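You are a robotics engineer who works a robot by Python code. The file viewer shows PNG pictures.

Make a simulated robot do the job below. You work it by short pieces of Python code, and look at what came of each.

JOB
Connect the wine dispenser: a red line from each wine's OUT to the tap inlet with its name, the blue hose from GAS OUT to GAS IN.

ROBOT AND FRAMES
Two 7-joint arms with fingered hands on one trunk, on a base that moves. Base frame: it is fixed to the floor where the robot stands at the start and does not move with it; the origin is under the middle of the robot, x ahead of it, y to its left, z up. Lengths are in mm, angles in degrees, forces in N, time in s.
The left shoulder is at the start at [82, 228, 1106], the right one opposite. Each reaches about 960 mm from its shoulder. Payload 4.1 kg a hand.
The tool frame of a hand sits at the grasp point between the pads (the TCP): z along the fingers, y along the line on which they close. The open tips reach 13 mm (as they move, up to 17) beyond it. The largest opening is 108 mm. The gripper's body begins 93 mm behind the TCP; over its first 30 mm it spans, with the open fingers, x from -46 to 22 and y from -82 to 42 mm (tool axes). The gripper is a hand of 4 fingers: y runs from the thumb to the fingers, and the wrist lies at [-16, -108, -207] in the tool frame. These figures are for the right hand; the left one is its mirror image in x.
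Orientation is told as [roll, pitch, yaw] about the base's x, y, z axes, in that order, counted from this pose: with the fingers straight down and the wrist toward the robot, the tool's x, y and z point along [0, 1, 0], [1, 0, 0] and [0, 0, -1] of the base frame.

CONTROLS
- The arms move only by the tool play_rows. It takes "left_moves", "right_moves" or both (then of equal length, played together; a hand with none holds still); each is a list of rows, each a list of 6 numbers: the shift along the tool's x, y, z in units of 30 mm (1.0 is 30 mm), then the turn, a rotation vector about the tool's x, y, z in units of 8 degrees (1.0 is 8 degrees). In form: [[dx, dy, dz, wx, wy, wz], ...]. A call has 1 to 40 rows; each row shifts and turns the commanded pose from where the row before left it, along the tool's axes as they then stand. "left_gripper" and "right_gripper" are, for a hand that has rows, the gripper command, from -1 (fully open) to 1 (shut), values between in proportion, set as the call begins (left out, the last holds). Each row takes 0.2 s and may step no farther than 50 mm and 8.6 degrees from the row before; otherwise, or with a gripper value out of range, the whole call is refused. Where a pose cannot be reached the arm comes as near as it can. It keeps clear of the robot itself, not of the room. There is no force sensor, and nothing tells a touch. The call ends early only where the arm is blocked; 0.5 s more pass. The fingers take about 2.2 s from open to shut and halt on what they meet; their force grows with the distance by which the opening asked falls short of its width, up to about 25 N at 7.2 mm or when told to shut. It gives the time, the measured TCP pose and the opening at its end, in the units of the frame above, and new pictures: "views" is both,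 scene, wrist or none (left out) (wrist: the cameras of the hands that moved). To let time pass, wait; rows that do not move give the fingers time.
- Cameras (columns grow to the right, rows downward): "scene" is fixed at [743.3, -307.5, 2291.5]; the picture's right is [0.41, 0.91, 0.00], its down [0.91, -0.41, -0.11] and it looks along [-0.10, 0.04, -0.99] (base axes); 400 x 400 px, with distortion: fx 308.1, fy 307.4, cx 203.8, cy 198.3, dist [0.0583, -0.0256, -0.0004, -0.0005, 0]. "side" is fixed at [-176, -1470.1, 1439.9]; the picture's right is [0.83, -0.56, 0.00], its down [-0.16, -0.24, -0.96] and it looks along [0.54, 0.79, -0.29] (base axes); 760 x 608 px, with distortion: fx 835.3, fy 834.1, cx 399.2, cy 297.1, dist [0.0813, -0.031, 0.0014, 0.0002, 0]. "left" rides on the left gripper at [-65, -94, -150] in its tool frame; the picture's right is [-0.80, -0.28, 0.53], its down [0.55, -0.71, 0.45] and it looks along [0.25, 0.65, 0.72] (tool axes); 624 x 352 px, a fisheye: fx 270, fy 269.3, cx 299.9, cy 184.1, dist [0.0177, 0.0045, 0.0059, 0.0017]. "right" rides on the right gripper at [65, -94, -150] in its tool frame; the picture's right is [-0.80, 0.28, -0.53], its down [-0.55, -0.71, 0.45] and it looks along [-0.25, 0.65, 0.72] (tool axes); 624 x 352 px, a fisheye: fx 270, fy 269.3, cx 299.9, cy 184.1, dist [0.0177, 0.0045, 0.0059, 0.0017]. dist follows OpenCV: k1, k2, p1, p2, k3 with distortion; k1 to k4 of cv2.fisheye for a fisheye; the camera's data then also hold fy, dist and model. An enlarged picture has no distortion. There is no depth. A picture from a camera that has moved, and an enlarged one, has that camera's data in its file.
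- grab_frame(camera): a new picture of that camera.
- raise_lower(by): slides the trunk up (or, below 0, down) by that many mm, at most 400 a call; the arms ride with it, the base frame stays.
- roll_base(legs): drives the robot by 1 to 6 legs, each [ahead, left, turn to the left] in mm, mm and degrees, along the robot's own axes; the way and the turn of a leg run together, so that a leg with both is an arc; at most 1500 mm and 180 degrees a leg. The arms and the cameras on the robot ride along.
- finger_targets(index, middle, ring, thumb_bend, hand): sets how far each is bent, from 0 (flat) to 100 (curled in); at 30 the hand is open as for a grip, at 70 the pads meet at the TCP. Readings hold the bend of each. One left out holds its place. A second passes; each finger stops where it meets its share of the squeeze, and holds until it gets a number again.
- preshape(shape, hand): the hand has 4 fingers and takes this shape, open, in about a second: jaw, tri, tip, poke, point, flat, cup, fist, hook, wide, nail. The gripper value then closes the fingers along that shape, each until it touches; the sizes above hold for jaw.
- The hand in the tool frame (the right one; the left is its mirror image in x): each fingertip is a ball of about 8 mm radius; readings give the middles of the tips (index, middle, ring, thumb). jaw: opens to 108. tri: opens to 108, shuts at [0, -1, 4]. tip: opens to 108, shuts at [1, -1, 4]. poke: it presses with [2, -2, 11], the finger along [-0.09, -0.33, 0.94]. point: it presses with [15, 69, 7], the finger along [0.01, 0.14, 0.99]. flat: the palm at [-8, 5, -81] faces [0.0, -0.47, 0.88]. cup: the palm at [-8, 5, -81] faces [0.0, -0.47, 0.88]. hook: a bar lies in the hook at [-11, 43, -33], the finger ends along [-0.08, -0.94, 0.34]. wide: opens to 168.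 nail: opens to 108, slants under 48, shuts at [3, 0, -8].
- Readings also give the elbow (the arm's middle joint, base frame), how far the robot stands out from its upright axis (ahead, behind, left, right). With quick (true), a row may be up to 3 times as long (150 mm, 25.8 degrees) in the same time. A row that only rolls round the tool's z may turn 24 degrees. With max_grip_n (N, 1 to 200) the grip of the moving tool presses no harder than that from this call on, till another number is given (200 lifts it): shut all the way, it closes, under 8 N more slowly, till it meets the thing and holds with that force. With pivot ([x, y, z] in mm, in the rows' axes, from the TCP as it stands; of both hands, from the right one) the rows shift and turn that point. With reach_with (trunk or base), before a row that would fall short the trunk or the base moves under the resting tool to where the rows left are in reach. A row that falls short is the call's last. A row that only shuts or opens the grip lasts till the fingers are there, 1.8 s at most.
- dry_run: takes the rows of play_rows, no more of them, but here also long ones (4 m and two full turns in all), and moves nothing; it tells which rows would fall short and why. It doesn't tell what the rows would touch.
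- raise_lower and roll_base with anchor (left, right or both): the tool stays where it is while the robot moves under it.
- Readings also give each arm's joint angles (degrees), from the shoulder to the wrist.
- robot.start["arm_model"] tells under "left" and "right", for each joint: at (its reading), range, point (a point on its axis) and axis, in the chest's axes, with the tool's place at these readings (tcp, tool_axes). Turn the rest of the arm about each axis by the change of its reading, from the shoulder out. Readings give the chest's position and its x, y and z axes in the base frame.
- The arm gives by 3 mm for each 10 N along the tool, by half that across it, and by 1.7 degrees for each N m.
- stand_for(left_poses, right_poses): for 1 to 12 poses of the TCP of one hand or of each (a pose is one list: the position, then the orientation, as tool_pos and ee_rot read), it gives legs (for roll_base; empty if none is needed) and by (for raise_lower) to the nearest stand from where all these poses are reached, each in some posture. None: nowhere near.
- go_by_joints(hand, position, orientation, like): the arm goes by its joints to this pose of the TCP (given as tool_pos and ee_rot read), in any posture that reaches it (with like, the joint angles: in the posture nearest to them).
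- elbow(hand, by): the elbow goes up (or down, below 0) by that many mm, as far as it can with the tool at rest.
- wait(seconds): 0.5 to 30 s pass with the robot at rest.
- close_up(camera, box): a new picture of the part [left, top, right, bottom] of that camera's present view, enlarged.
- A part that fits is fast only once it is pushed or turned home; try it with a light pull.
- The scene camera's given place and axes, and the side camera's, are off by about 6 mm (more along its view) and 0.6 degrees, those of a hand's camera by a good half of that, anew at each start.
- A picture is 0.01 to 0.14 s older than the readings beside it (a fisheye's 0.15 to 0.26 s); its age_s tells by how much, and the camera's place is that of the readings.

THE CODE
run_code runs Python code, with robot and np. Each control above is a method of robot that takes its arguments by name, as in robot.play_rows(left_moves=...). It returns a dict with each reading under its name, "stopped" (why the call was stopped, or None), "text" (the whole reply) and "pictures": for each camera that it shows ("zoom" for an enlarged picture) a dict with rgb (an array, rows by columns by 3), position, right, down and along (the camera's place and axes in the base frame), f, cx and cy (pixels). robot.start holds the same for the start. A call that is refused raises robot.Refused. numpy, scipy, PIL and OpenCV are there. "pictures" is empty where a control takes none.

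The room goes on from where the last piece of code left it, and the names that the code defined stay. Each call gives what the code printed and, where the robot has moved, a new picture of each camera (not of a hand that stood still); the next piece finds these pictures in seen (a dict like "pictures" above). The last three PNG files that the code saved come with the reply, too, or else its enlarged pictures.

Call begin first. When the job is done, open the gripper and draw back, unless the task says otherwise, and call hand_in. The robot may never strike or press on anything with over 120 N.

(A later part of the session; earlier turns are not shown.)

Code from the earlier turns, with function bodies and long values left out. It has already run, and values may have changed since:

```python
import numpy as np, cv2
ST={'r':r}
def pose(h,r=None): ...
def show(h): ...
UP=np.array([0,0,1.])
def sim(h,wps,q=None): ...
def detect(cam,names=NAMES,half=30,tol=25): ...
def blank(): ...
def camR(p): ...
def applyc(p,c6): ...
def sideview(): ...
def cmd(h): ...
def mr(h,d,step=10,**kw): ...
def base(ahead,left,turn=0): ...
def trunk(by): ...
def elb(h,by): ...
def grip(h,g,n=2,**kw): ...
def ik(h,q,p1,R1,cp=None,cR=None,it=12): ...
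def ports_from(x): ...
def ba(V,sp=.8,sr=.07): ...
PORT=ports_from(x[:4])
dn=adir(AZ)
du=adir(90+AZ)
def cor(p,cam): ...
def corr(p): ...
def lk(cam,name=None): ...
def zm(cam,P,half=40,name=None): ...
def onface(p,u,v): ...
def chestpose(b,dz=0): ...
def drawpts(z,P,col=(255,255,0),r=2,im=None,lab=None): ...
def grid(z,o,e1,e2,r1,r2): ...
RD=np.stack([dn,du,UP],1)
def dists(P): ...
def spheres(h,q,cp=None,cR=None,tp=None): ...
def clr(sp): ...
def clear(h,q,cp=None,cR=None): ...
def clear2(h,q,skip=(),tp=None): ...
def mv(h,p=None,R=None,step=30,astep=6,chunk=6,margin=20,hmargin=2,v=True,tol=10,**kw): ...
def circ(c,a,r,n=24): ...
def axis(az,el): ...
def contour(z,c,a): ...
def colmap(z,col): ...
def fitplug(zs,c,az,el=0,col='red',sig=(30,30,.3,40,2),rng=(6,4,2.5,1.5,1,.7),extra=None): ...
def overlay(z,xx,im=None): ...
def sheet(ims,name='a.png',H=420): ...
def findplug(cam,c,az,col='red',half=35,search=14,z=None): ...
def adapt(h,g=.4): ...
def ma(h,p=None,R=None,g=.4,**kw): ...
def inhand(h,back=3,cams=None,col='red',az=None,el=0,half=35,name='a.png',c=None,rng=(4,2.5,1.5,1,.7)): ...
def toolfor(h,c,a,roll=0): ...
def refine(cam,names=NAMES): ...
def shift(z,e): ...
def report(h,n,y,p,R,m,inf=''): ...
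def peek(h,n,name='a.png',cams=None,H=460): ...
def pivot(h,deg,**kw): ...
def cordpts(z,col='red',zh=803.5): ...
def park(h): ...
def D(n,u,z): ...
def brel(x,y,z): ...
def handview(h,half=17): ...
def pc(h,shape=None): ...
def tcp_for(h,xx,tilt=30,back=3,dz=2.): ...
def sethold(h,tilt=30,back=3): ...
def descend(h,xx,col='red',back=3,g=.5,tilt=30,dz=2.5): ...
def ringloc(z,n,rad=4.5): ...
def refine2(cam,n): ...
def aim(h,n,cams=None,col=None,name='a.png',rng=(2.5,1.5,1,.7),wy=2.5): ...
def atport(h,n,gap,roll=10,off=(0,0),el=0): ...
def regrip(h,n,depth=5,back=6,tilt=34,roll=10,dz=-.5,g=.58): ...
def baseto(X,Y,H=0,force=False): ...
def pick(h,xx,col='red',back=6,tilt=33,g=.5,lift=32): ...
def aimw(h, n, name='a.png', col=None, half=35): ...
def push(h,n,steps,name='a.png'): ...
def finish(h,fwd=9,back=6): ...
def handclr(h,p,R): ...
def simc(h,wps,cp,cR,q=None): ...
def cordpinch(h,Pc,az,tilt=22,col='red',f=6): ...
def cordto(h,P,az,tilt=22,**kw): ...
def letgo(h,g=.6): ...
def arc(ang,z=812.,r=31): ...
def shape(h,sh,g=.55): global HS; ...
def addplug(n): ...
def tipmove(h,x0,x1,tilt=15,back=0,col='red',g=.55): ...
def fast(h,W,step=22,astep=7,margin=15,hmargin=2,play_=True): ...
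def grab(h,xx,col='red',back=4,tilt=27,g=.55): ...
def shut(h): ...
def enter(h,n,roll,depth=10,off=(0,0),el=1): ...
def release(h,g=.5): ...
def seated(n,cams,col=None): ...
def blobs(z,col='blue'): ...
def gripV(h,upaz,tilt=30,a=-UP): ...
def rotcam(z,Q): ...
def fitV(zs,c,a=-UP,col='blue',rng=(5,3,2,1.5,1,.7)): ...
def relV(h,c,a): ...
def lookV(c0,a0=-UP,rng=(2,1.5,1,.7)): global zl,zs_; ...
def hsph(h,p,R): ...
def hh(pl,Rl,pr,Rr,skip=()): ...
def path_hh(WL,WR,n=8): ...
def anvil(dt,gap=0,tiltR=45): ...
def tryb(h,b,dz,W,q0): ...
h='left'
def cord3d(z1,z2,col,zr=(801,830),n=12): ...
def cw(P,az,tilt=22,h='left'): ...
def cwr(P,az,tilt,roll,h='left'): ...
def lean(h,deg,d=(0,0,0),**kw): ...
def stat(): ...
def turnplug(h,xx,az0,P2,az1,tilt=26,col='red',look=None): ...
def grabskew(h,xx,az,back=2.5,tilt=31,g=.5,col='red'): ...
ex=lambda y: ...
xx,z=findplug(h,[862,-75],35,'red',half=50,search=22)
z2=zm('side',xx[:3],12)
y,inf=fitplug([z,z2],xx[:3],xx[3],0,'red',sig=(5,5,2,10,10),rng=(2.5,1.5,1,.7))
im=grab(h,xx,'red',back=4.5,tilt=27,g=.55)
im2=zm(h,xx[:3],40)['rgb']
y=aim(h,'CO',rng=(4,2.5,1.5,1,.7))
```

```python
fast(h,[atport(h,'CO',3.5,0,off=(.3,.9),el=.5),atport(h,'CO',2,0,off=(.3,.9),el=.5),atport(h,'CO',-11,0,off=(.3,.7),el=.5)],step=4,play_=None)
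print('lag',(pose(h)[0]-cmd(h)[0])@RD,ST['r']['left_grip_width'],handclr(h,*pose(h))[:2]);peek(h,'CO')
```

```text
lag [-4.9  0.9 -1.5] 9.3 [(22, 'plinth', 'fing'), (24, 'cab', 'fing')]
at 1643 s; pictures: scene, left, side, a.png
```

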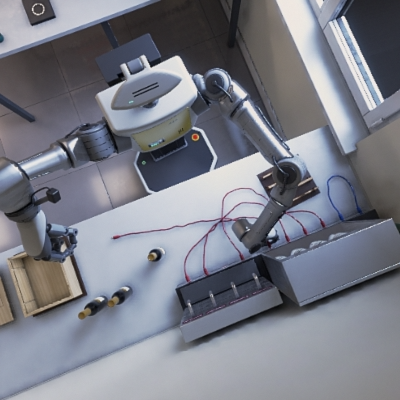

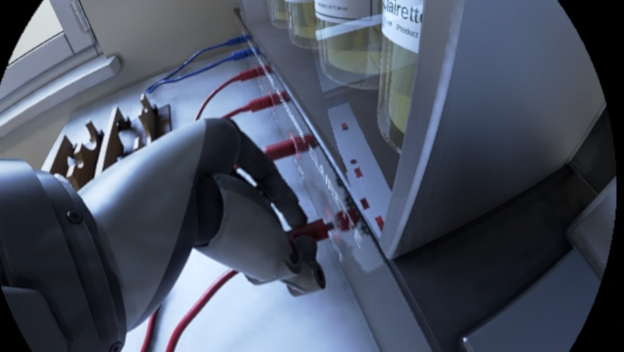

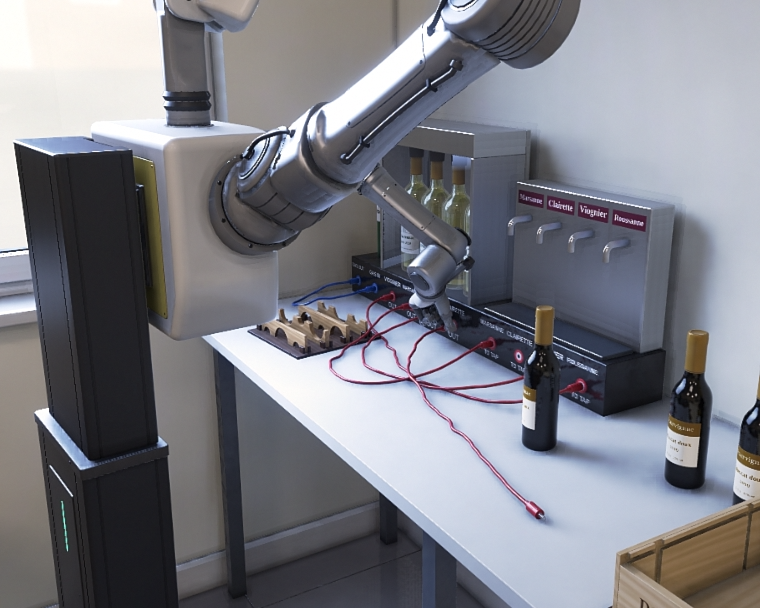

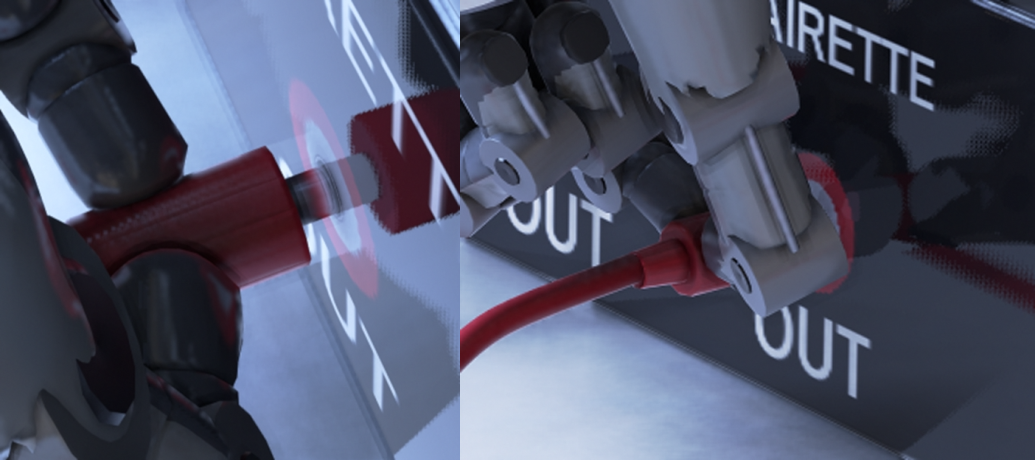

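```python
mr(h,UP*1.5-du*.5+dn*1,v=False,tol=14)
push(h,'CO',[4,3]);print(handclr(h,*pose(h))[:2])
```

```text
lag [-4.7  0.6 -0.6] n -16.3 9.5
lag [-7.2 -0.3 -0.7] n -15.8 9.5
[(17, 'plinth', 'fing'), (19, 'cab', 'fing')]
at 1648 s; pictures: scene, left, side, a.png
```

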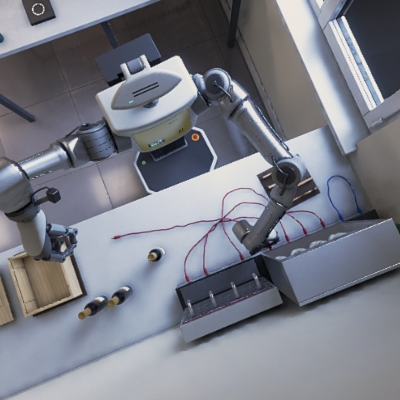

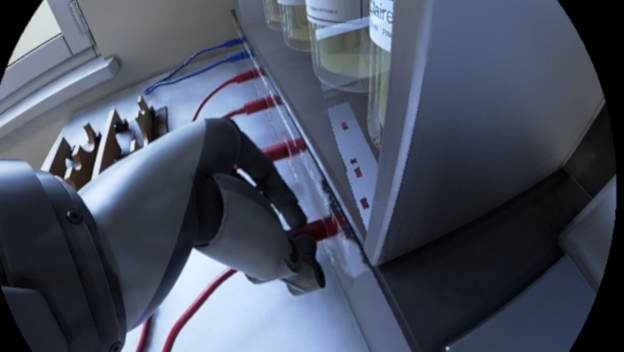

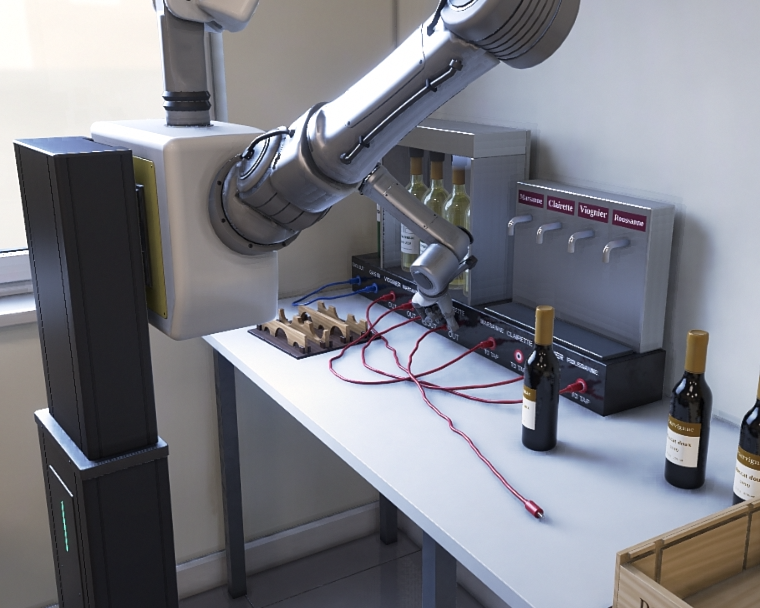

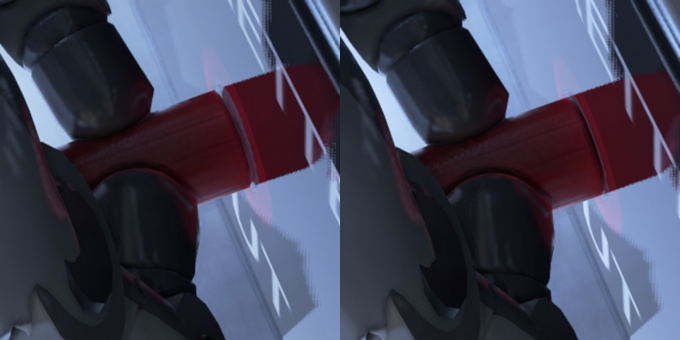

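```python
push(h,'CO',[1.5,-6,-4.5],name='b.png')
finish(h,9.5,6);addplug('CO')
ov,raw=seated('CO',['left','side'])
sheet(raw+[zm('side',[680,-400,820],160)['rgb']],'a.png',480)
```

```text
lag [-8.7 -0.1 -0.9] n -15.8 9.6
lag [-3.  -0.2 -0.5] n -16.1 9.0
lag [ 0.2  1.8 -0.1] n -17.4 8.1
left w 28.1 [-1.2, 21.0, -7.9] [-0.1, -22.0, -8.9]
CO front [ 1.4  1.8 -1.2] daz 0.4 el -0.3 [(35, 58, 0.08), (43, 58, 0.21)]
at 1664 s; pictures: scene, left, side, b.png, a.png
```

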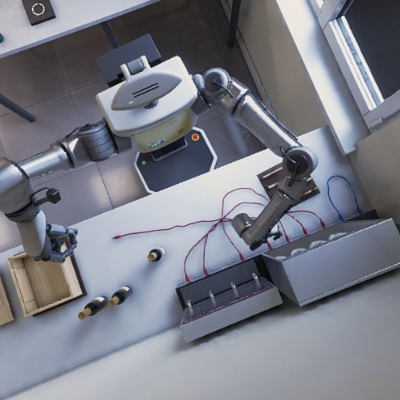

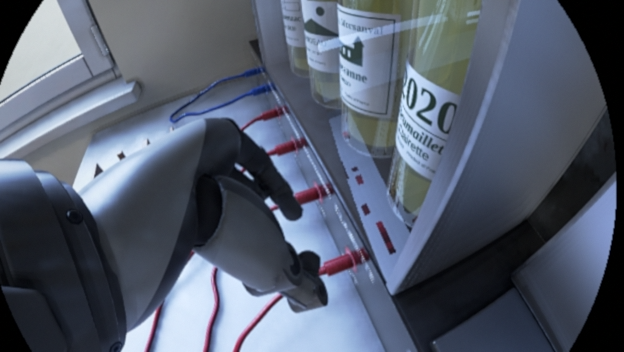

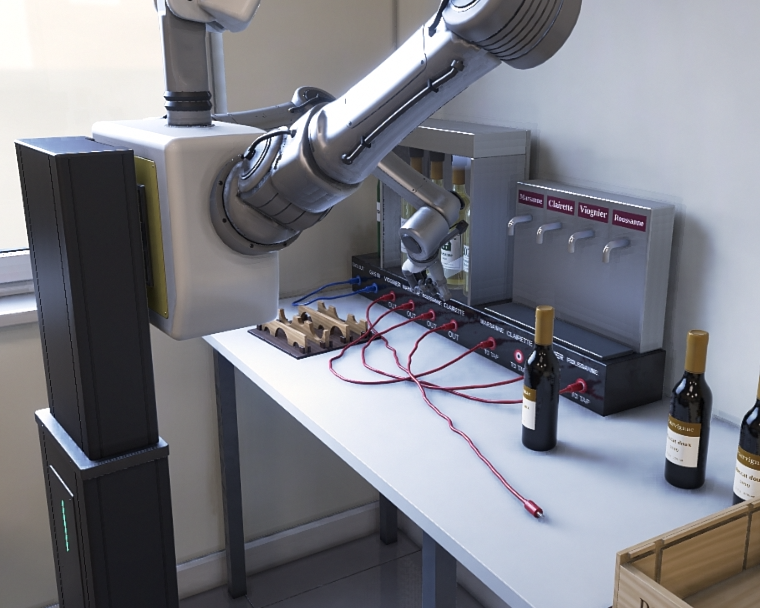

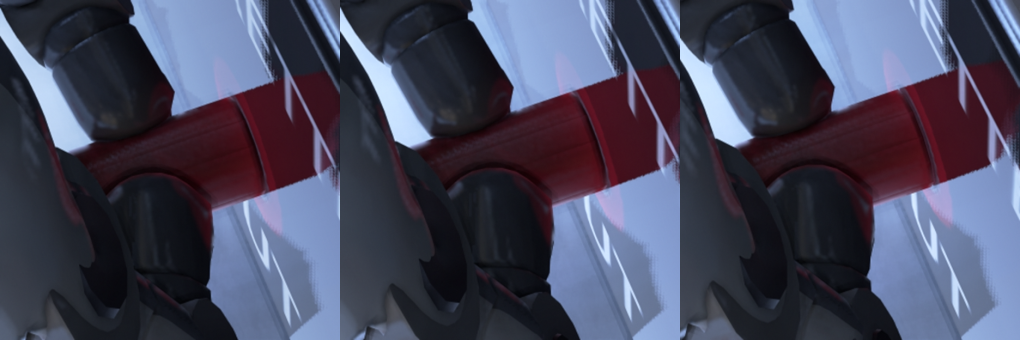

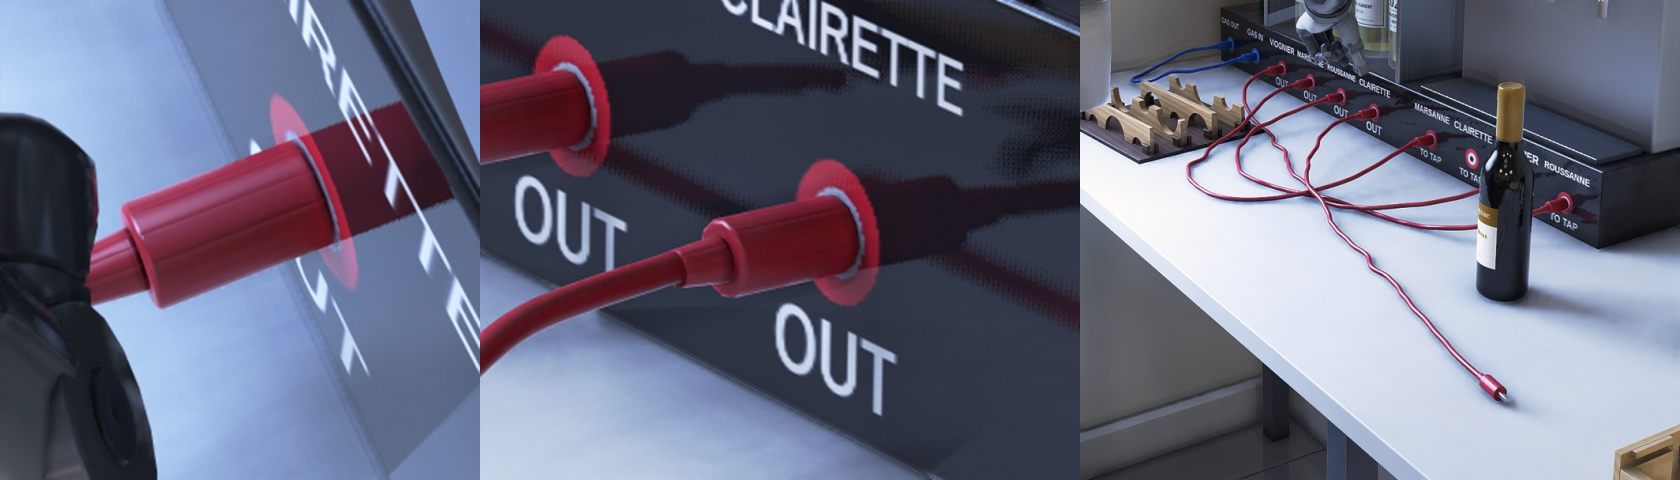

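```python
ma(h,*cw([800,-100,970],-25,26),step=15,astep=5,v=False)
ma(h,*cw([670,-230,1020],-85,14),step=20,astep=5,v=False)
baseto(195,-375,-3)
ma(h,*cw([610,-560,960],-103,14),step=20,astep=5,v=False)
ma(h,*cw([605,-600,910],-103,14),step=15,astep=5)
z=zm(h,[600,-640,804],90);C=cordpts(z,'red');k=(C[:,0]<690)&(C[:,1]<-500);C=C[k];print(C[np.argsort(C[:,1])][::16].round(0)[:,:2].tolist())
sheet([z['rgb']],'a.png',450)
```

```text
way (170, 'bottle', 'fing', 'left')
base [192.7, -376.3, -3.2]
left [604.6, -597.5, 900.7] [-14.3, 0.1, -13.1] w 28.1 q [104.7, 4.9, -103.0, 104.9, -133.1, 63.7, -43.9] elb [651.2, -303.6, 1322.0]
   err [-0.7  2.6 -0.8] [(44, 'bottle', 'fing'), (118, 'table', 'ring'), (181, 'b2', 'fing')]
[[581.0, -705.0], [583.0, -693.0], [587.0, -677.0], [589.0, -664.0], [591.0, -653.0], [592.0, -647.0], [593.0, -641.0], [595.0, -633.0], [597.0, -626.0], [600.0, -615.0], [605.0, -604.0], [608.0, -591.0]]
at 1682 s; pictures: scene, right, left, side, a.png
```

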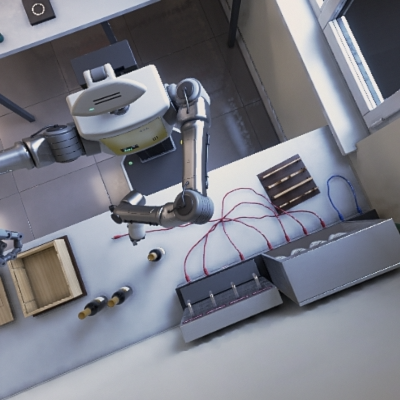

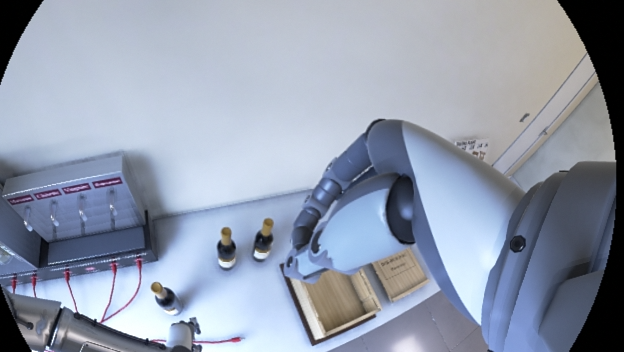

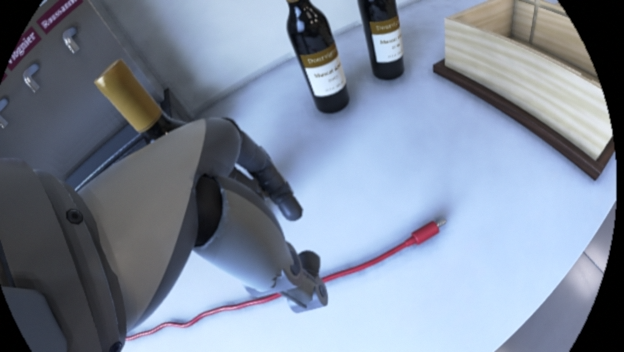

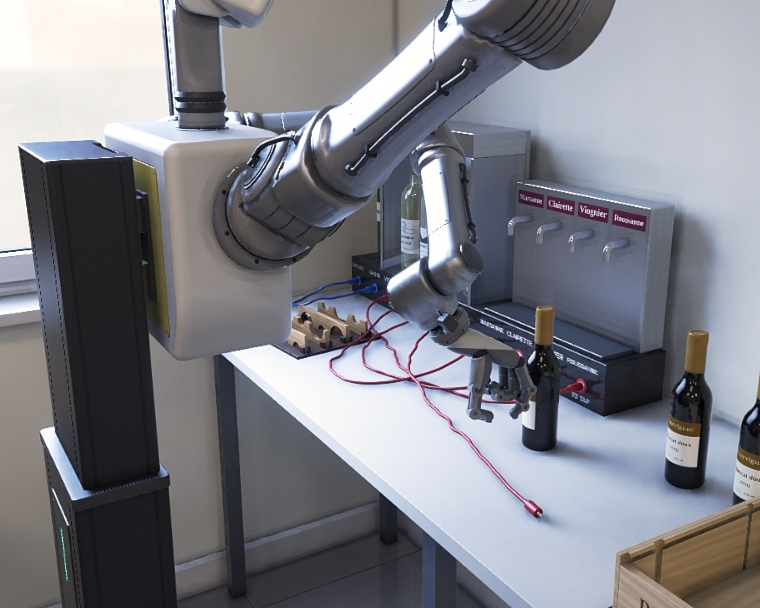

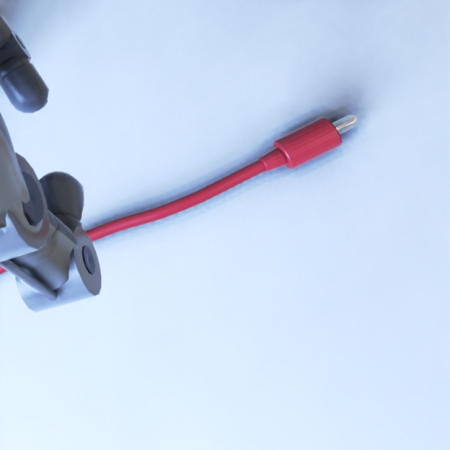

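```python
WW=[cw([585,-600,850],-90,14),cw([572,-560,878],-68,12),cw([585,-480,880],-52,12),cw([620,-400,882],-38,12),cw([690,-330,884],-22,14)]
sim(h,[cw([599,-618,809.3],-106,14)]+WW+[cw([830,-280,884],-8,16)])
cordpinch(h,[599,-618],-106,14,'red',8)
for W_ in WW[:3]: ma(h,*W_,step=8,astep=3,v=False)
show(h)
sheet([zm('side',[660,-330,820],140)['rgb'],zm('scene',[680,-300,805],85)['rgb']],'a.png',560)
```

```text
[ 599.3 -618.1  800.8] q [  95.   -4. -110.   93. -142.   59.  -44.] err 0.000 end [(19, 'table', 'ring'), (50, 'bottle', 'fing'), (171, 'b2', 'fing')] worst (19, 'table', 'ring')
[ 585.3 -600.1  841.5] q [  96.   -3. -104.   98. -134.   75.  -35.] err 0.000 end [(59, 'table', 'ring'), (68, 'bottle', 'fing'), (199, 'b2', 'fing')] worst (59, 'table', 'ring')
[ 572.2 -559.7  869.5] q [  96.   -4.  -99.  100. -124.   92.  -21.] err 0.000 end [(74, 'bottle', 'fing'), (89, 'table', 'ring'), (249, 'b2', 'fing')] worst (66, 'bottle', 'fing')
[ 585.1 -479.6  871.5] q [  92.    3. -101.  106. -120.   98.   -8.] err 0.000 end [(91, 'table', 'ring'), (106, 'bottle', 'fing'), (238, 'taps', 'elbow')] worst (82, 'bottle', 'fing')
[ 620.  -399.6  873.5] q [  90.   13. -102.  111. -117.   99.   -1.] err 0.000 end [(93, 'table', 'ring'), (116, 'bottle', 'cam'), (193, 'cab', 'elbow')] worst (92, 'table', 'ring')
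[ 690.2 -329.7  875.5] q [  88.   25. -103.  107. -115.   97.   -0.] err 0.000 end [(84, 'bottle', 'cam'), (93, 'table', 'ring'), (168, 'cab', 'elbow')] worst (84, 'bottle', 'cam')
[ 830.4 -279.8  875.5] q [  87.   30. -102.   84. -113.   90.  -13.] err 0.000 end [(80, 'plinth', 'fing'), (81, 'pMT', 'fing'), (81, 'taps', 'cam')] worst (80, 'plinth', 'fing')
left w 19.2 [-2.4, 16.5, -7.7] [-0.6, -19.0, -9.1]
cord off 0.3
left w 0.0 [-3.2, 7.9, -7.2] [-1.5, -9.3, -7.5]
left [586.6, -478.6, 869.7] [-12.2, 0.1, 38.0] w 0.0 q [88.4, 4.2, -98.0, 107.4, -122.9, 102.1, -10.2] elb [659.4, -272.3, 1217.9]
at 1701 s; pictures: scene, left, side, a.png
```

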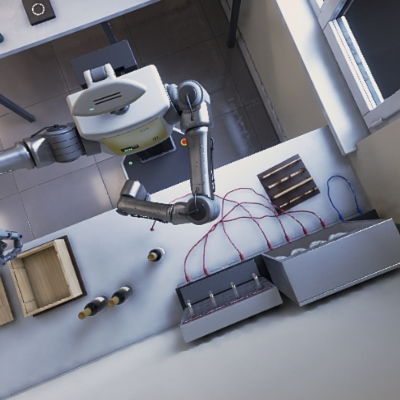

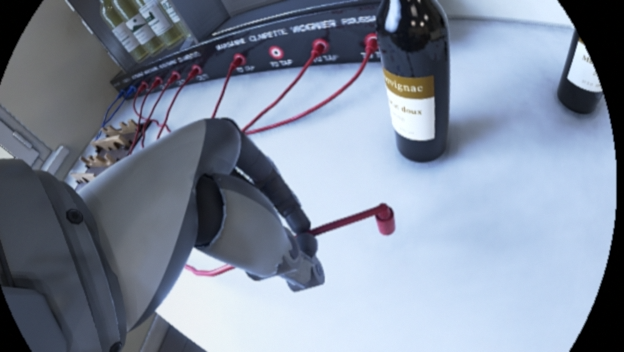

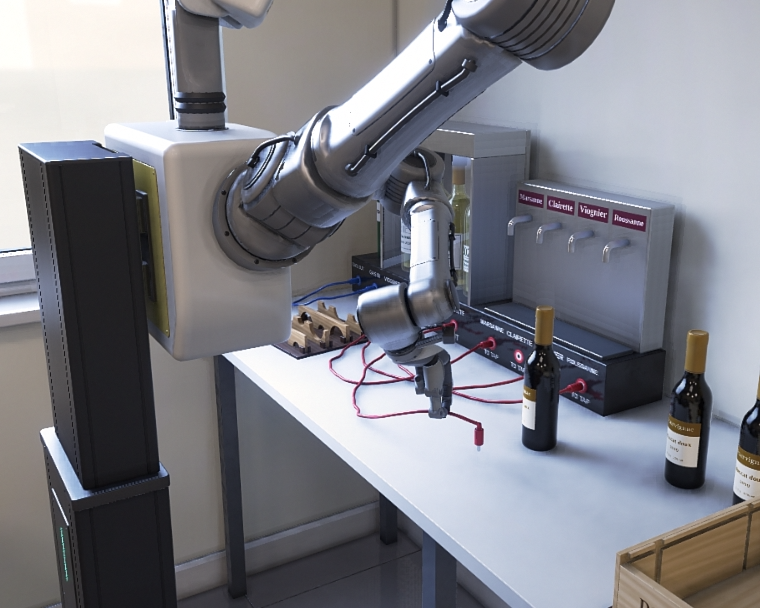

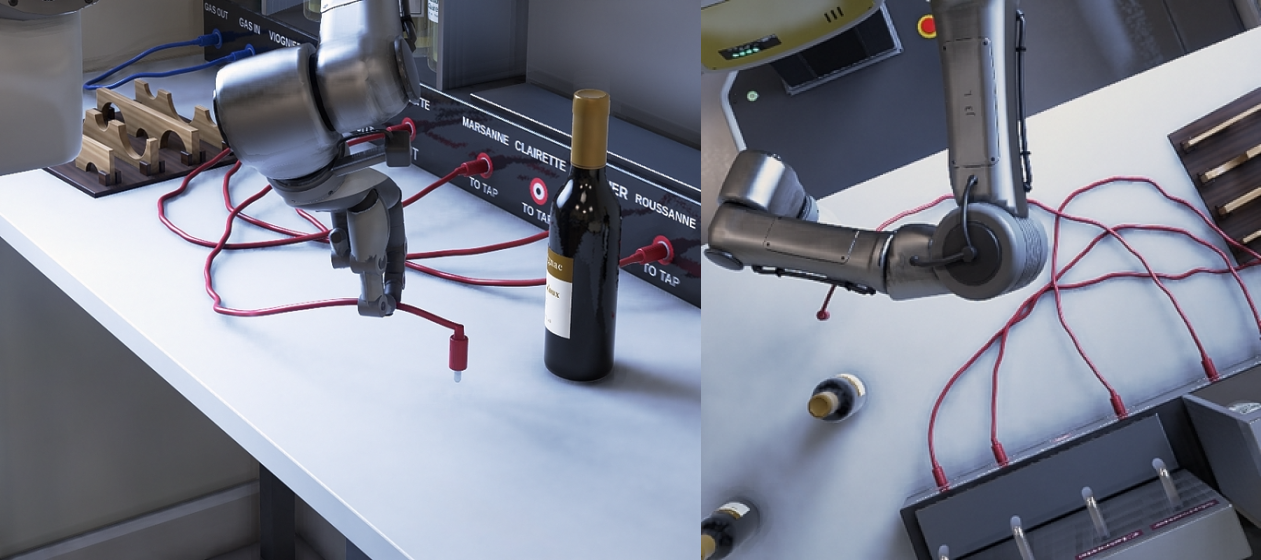

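```python
for W_ in [cw([630,-400,884],-38,12),cw([700,-335,888],-20,14),cw([780,-298,888],-3,16),cw([843,-290,880],5,16)]: ma(h,*W_,step=10,astep=3,v=False)
show(h);im=zm('side',[760,-250,820],110)['rgb']
fast(h,[cw([843,-290,862],5,16),cw([828,-283,848],5,16),cw([816,-277,830],5,16),cw([810,-274,815],5,16)],step=4,hmargin=0);im2=zm(h,[860,-275,807],90)['rgb']
grip(h,.62,n=5,max_grip_n=200);im3=zm(h,[860,-275,807],90)['rgb']
mr(h,UP*12-du*6,step=2,v=False,hmargin=0);mr(h,UP*20,step=4,v=False,hmargin=0);adapt(h)
ma(h,*cw([835,-300,868],-5,27),step=10,astep=4)
sheet([im,im2,im3,zm(h,[870,-290,807],90)['rgb']],'a.png',420)
```

```text
left [843.5, -289.9, 871.5] [-16.0, -0.2, 94.8] w 0.0 q [84.7, 26.0, -98.4, 73.1, -109.0, 96.4, -9.9] elb [685.5, -130.2, 1233.4]
left w 21.2 [-1.5, 18.2, -6.8] [0.3, -19.0, -8.6]
left [835.6, -301.6, 860.7] [-27.1, 0.4, 85.1] w 21.2 q [85.4, 26.1, -102.7, 84.8, -120.5, 92.2, 0.8] elb [684.4, -128.3, 1236.3]
   err [-1.4 -1.7  1. ] [(69, 'table', 'ring'), (80, 'bottle', 'fore'), (82, 'pMT', 'fing')]
at 1729 s; pictures: scene, left, side, a.png
```

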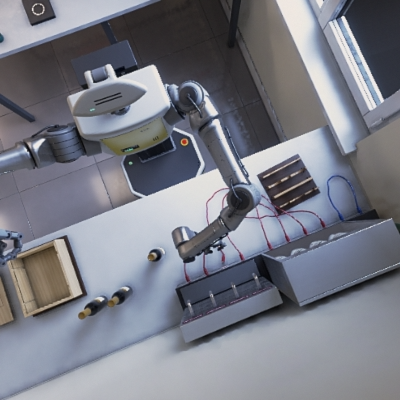

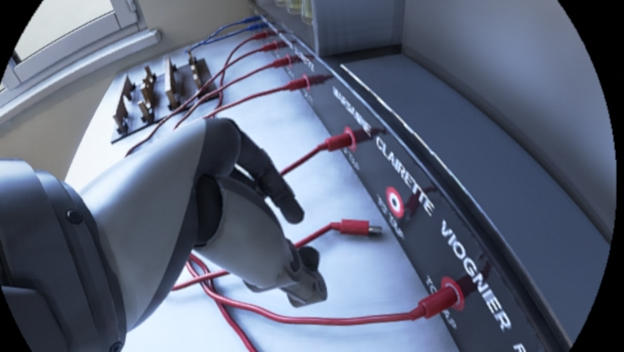

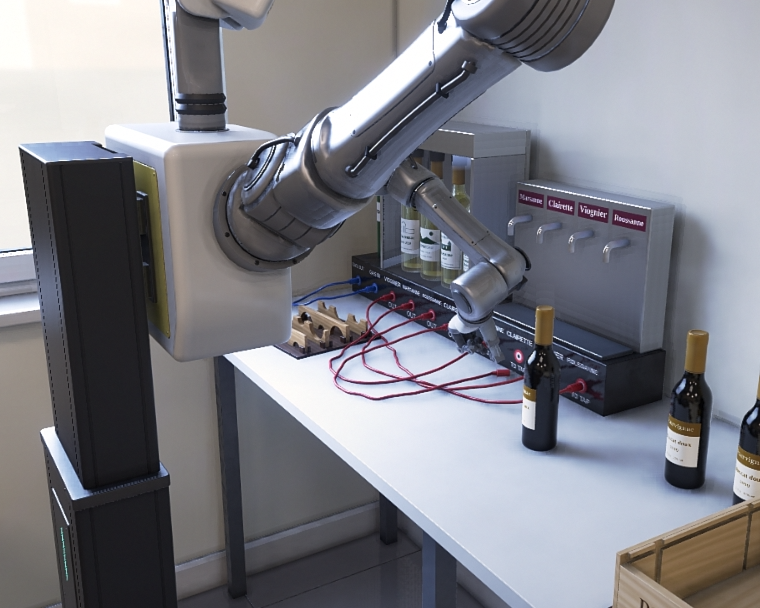

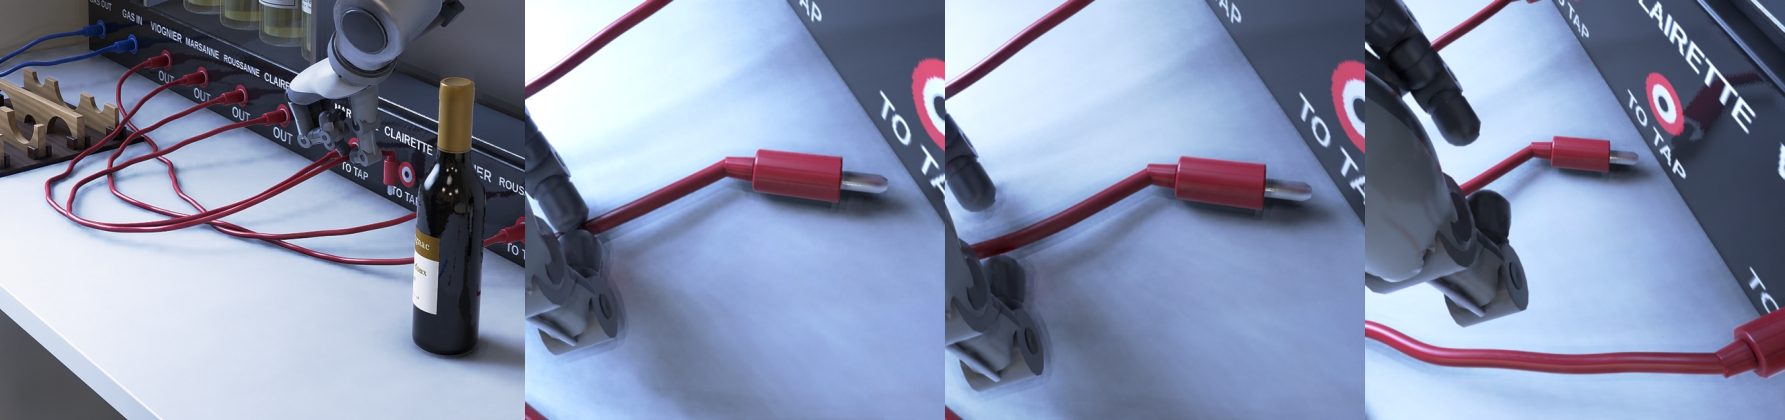

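```python
xx,z=findplug(h,[880,-282],-28,'red',half=50,search=16)
for az in (xx[3],xx[3]+10):
    x2=xx.copy();x2[3]=az;print(az,handclr(h,*tcp_for(h,x2,27,4.5,1.2)))
sethold(h,27,4.5);sim(h,[tcp_for(h,xx,27,4.5,1.2),atport(h,'CT',22,0),atport(h,'CT',-13,0)])
sheet([overlay(z,xx),zm('side',PORT['CT']-dn*20,22)['rgb']],'a.png',420)
```

```text
plug [ 887.3 -281.3  807.5  -31.3    0. ] [(53, 58, 0.13)] 0.99
-31.257388276675595 [(9, 'table', 'ring'), (13, 'pMT', 'fing'), (14, 'plinth', 'fing'), (65, 'pVT', 'fing')]
-21.257388276675595 [(9, 'table', 'ring'), (13, 'pMT', 'fing'), (23, 'plinth', 'fing'), (57, 'pVT', 'fing')]
[ 885.4 -279.7  800.4] q [  82.   30. -110.   83. -137.   70.  -15.] err 0.000 end [(9, 'table', 'ring'), (11, 'plinth', 'fing'), (13, 'pMT', 'fing')] worst (9, 'table', 'ring')
[ 870.9 -287.9  834.4] q [  82.   24. -103.   74. -122.   89.   -5.] err 0.000 end [(38, 'pMT', 'fing'), (43, 'table', 'ring'), (50, 'plinth', 'fing')] worst (18, 'pMT', 'fing')
[ 905.8 -289.8  834.4] q [  82.   22. -102.   66. -122.   86.  -10.] err 0.000 end [(15, 'plinth', 'fing'), (32, 'pMT', 'fing'), (42, 'pVT', 'fing')] worst (15, 'plinth', 'fing')
at 1732 s; pictures: a.png
```

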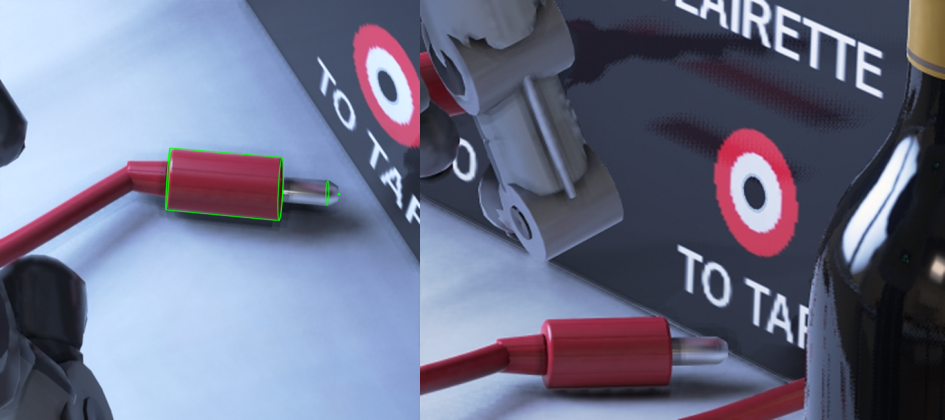

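```python
im=grabskew(h,xx,-27,back=4.8,tilt=27,g=.56);sethold(h,27,4.5)
shut(h);im2=zm(h,xx[:3],40)['rgb'];sheet([im,im2],'b.png',380)
fast(h,[cw([872,-285,832],-14,27),atport(h,'CT',17,0),atport(h,'CT',6,0)],step=9,astep=6,margin=10);adapt(h,.4);print(ST['r']['left_grip_width'])
y=aim(h,'CT',rng=(4,2.5,1.5,1,.7))
```

```text
left w 23.6 [-1.7, 19.1, -7.1] [0.2, -20.5, -9.2]
refit [ 887.3 -282.8  807.5  -32.3   -0. ] [(48, 58, 0.2)] shift [-0.7 -1.7  0. ]
left [885.5, -281.5, 800.7] [-27.3, 0.0, 62.6] w 23.8 q [82.0, 29.5, -108.7, 82.9, -135.3, 72.9, -12.9] elb [678.9, -100.4, 1219.0]
   err [ 0.9 -0.7  0.3] [(9, 'table', 'ring'), (14, 'pMT', 'fing'), (18, 'plinth', 'fing')]
left w 11.4 [-1.7, 11.9, -7.0] [-0.6, -14.3, -9.5]
9.9
ring left score 0.141 [ 0.3 -0.1  0. ]; ring side score 0.155 [-0.1  0.1  0. ]; 
tip-port (n,u,z) [-4.5 -1.7 -0.1] daz -2.9 el -2.1 [(35, 58, 0.15), (18, 58, 0.07)] rel pinch [ 6.2 -1.2 -3.2]
at 1747 s; pictures: scene, left, side, b.png, a.png
```

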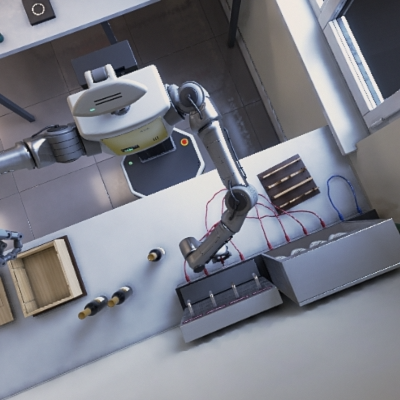

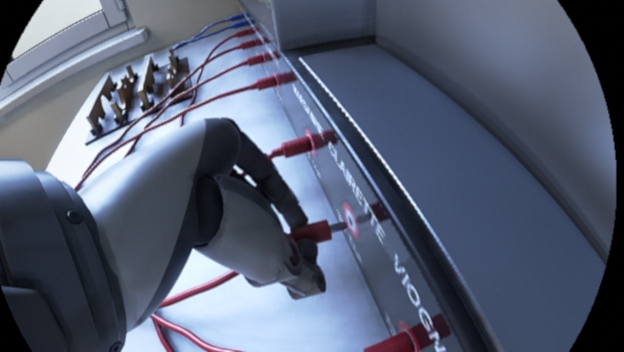

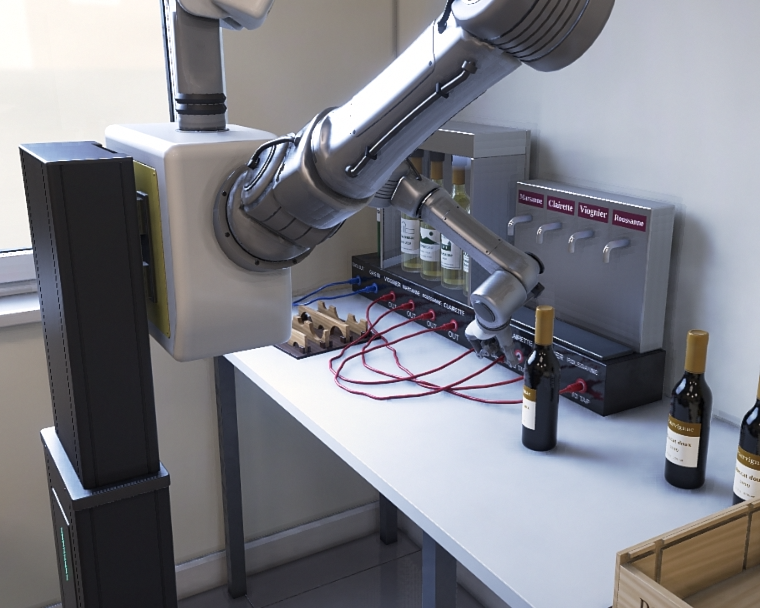

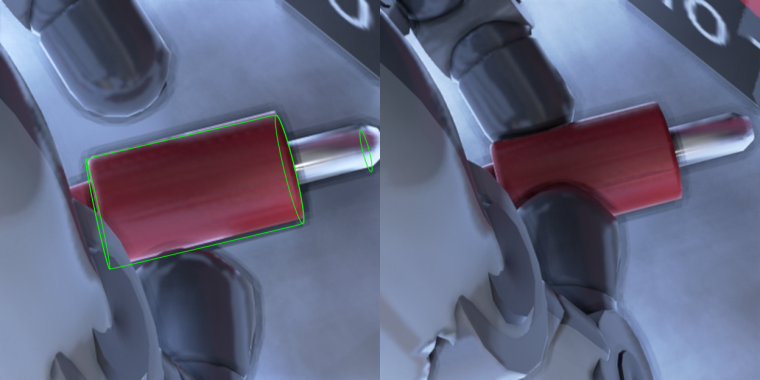

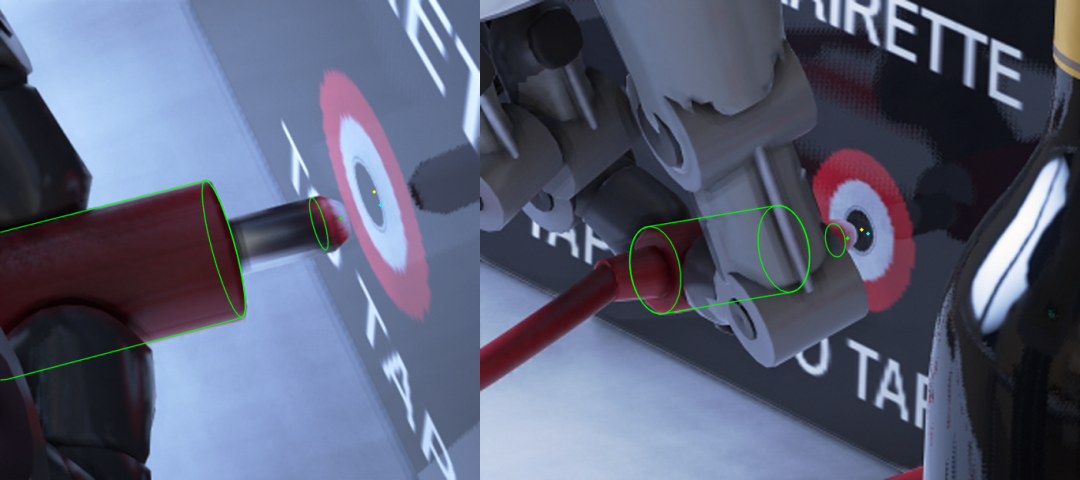

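```python
h='left'
r=fast(h,[atport(h,'CT',4,0,off=(.2,.2),el=-.5),atport(h,'CT',2,0,off=(.2,.2),el=-.5),atport(h,'CT',-10,0,off=(.2,.2),el=-.5)],step=3.5,play_=None)
show(h)
print(peek(h,'CT'))
```

```text
left [899.2, -288.5, 833.9] [-28.7, 0.0, 89.3] w 10.3 q [82.0, 22.6, -101.8, 68.2, -122.4, 87.9, -5.9] elb [682.9, -141.5, 1206.0]
None
at 1752 s; pictures: scene, left, side, a.png
```

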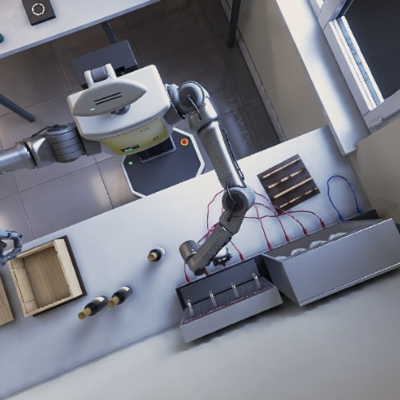

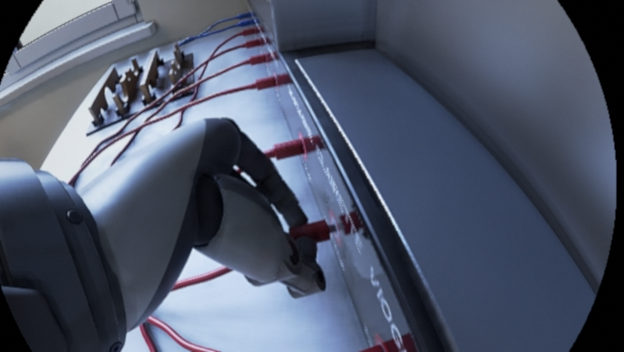

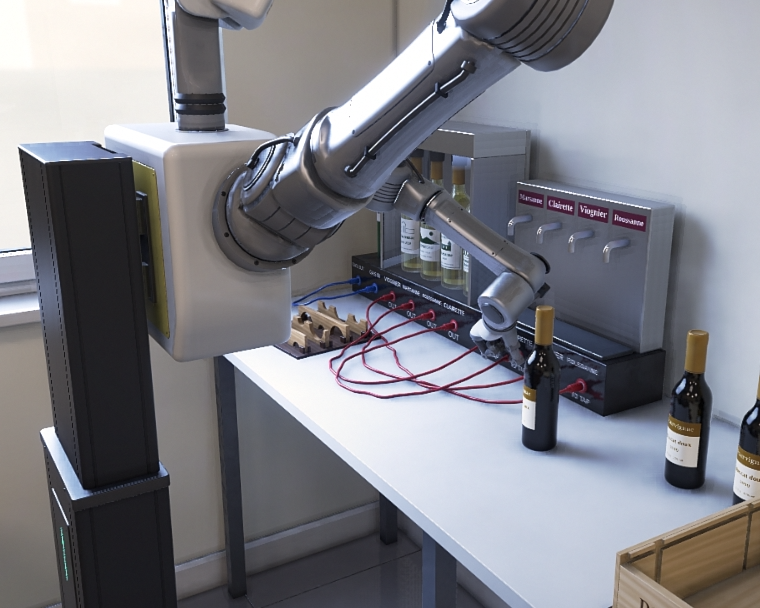

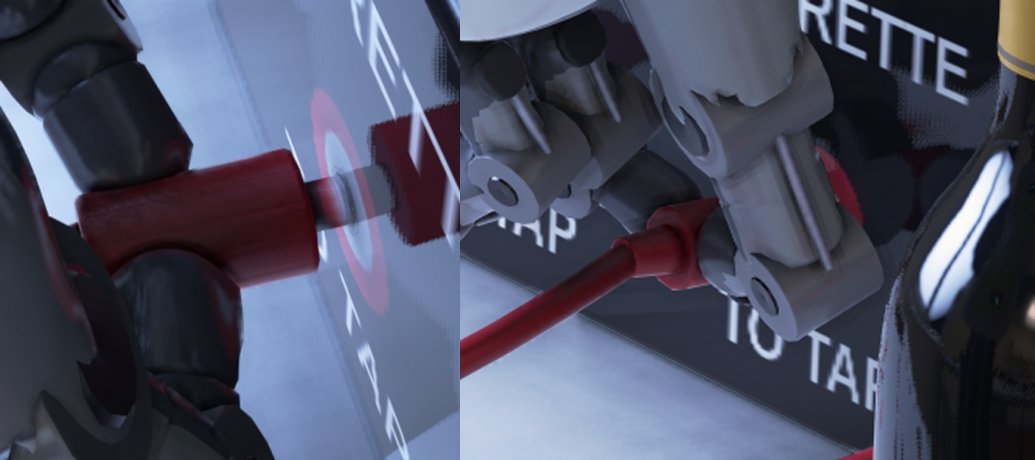

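```python
print(push(h,'CT',[4,4,3]))
```

```text
lag [-5.  -1.1 -0.7] n -20.9 10.3
lag [-5.9 -1.3  1.3] n -17.8 10.3
lag [-6.  -1.7 -0.3] n -14.8 10.3
None
at 1758 s; pictures: scene, left, side, a.png
```

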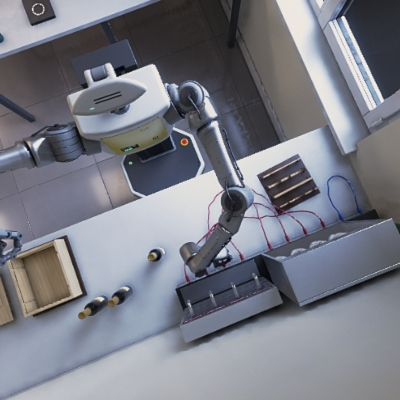

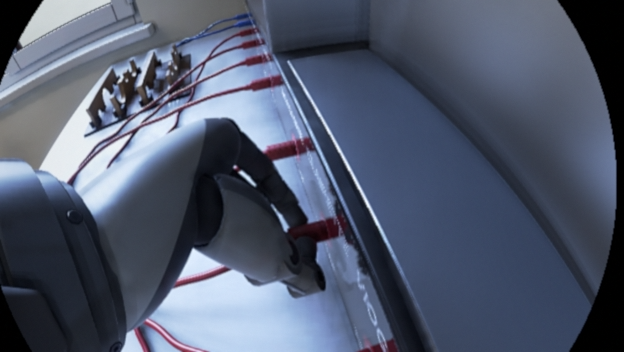

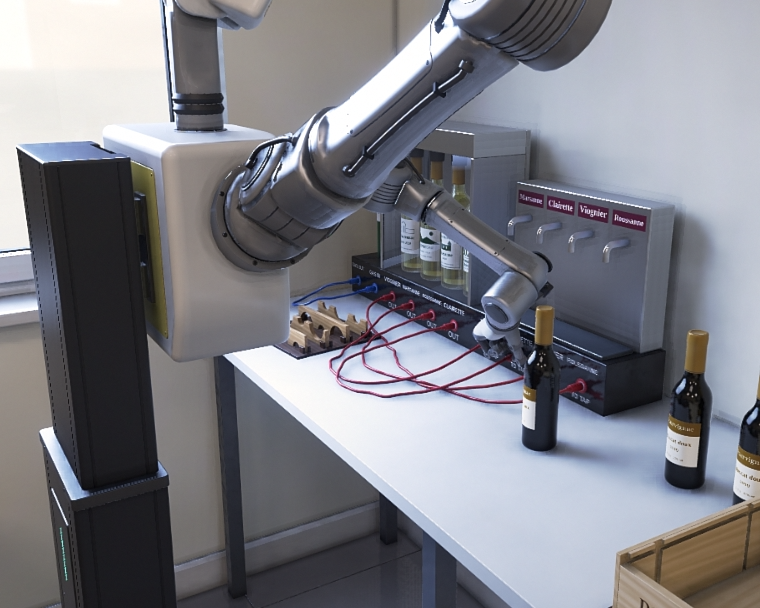

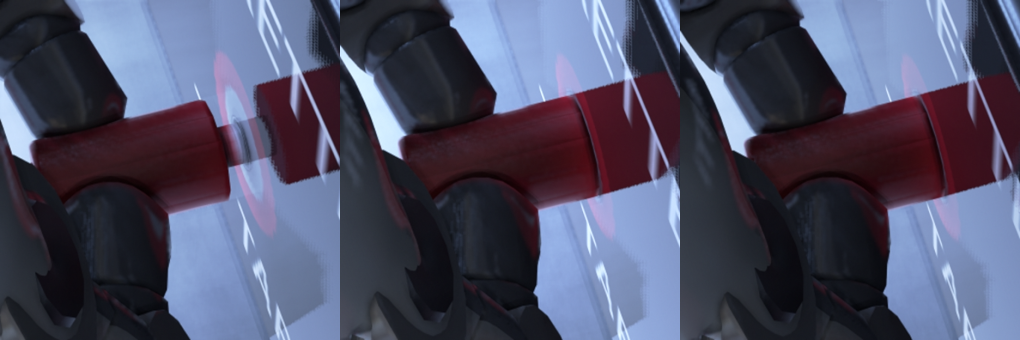

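```python
print(push(h,'CT',[2.5,-5,-4.5]))
```

```text
lag [-8.4 -0.9  0. ] n -14.8 10.4
lag [-4.2 -0.4  0.4] n -15.6 10.3
lag [-1.4 -1.1  0.7] n -17.3 10.3
None
at 1765 s; pictures: scene, side, a.png
```

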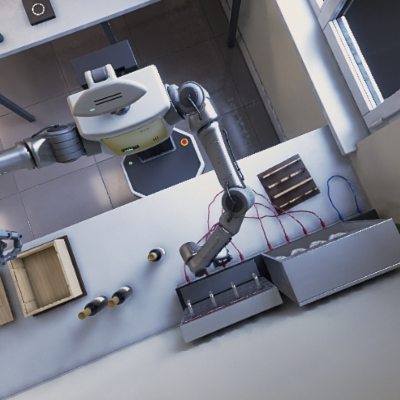

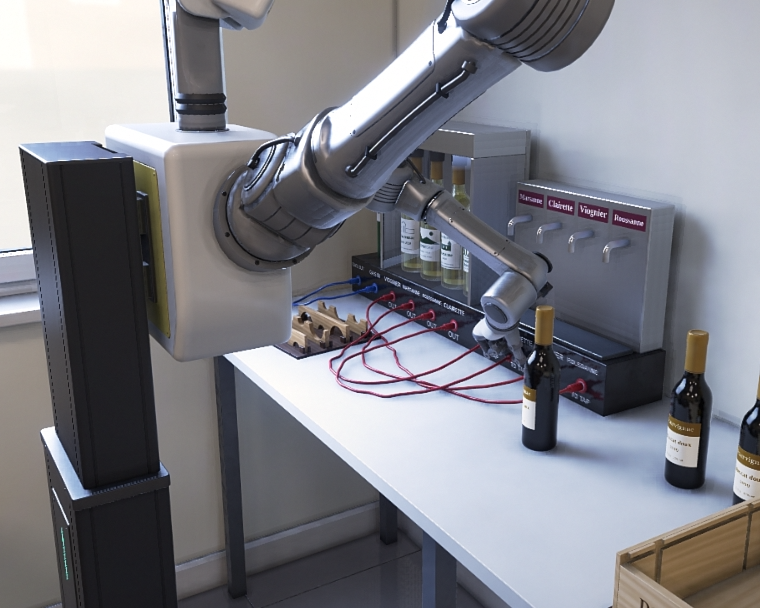

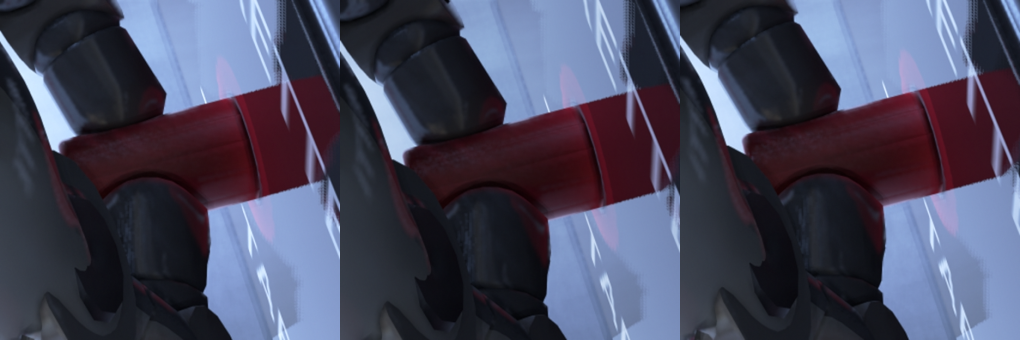

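```python
print(push(h,'CT',[-3]))
import inspect
```

```text
lag [ 1.8 -0.6  0.5] n -17.1 8.2
None
at 1768 s; pictures: scene, side, a.png
```

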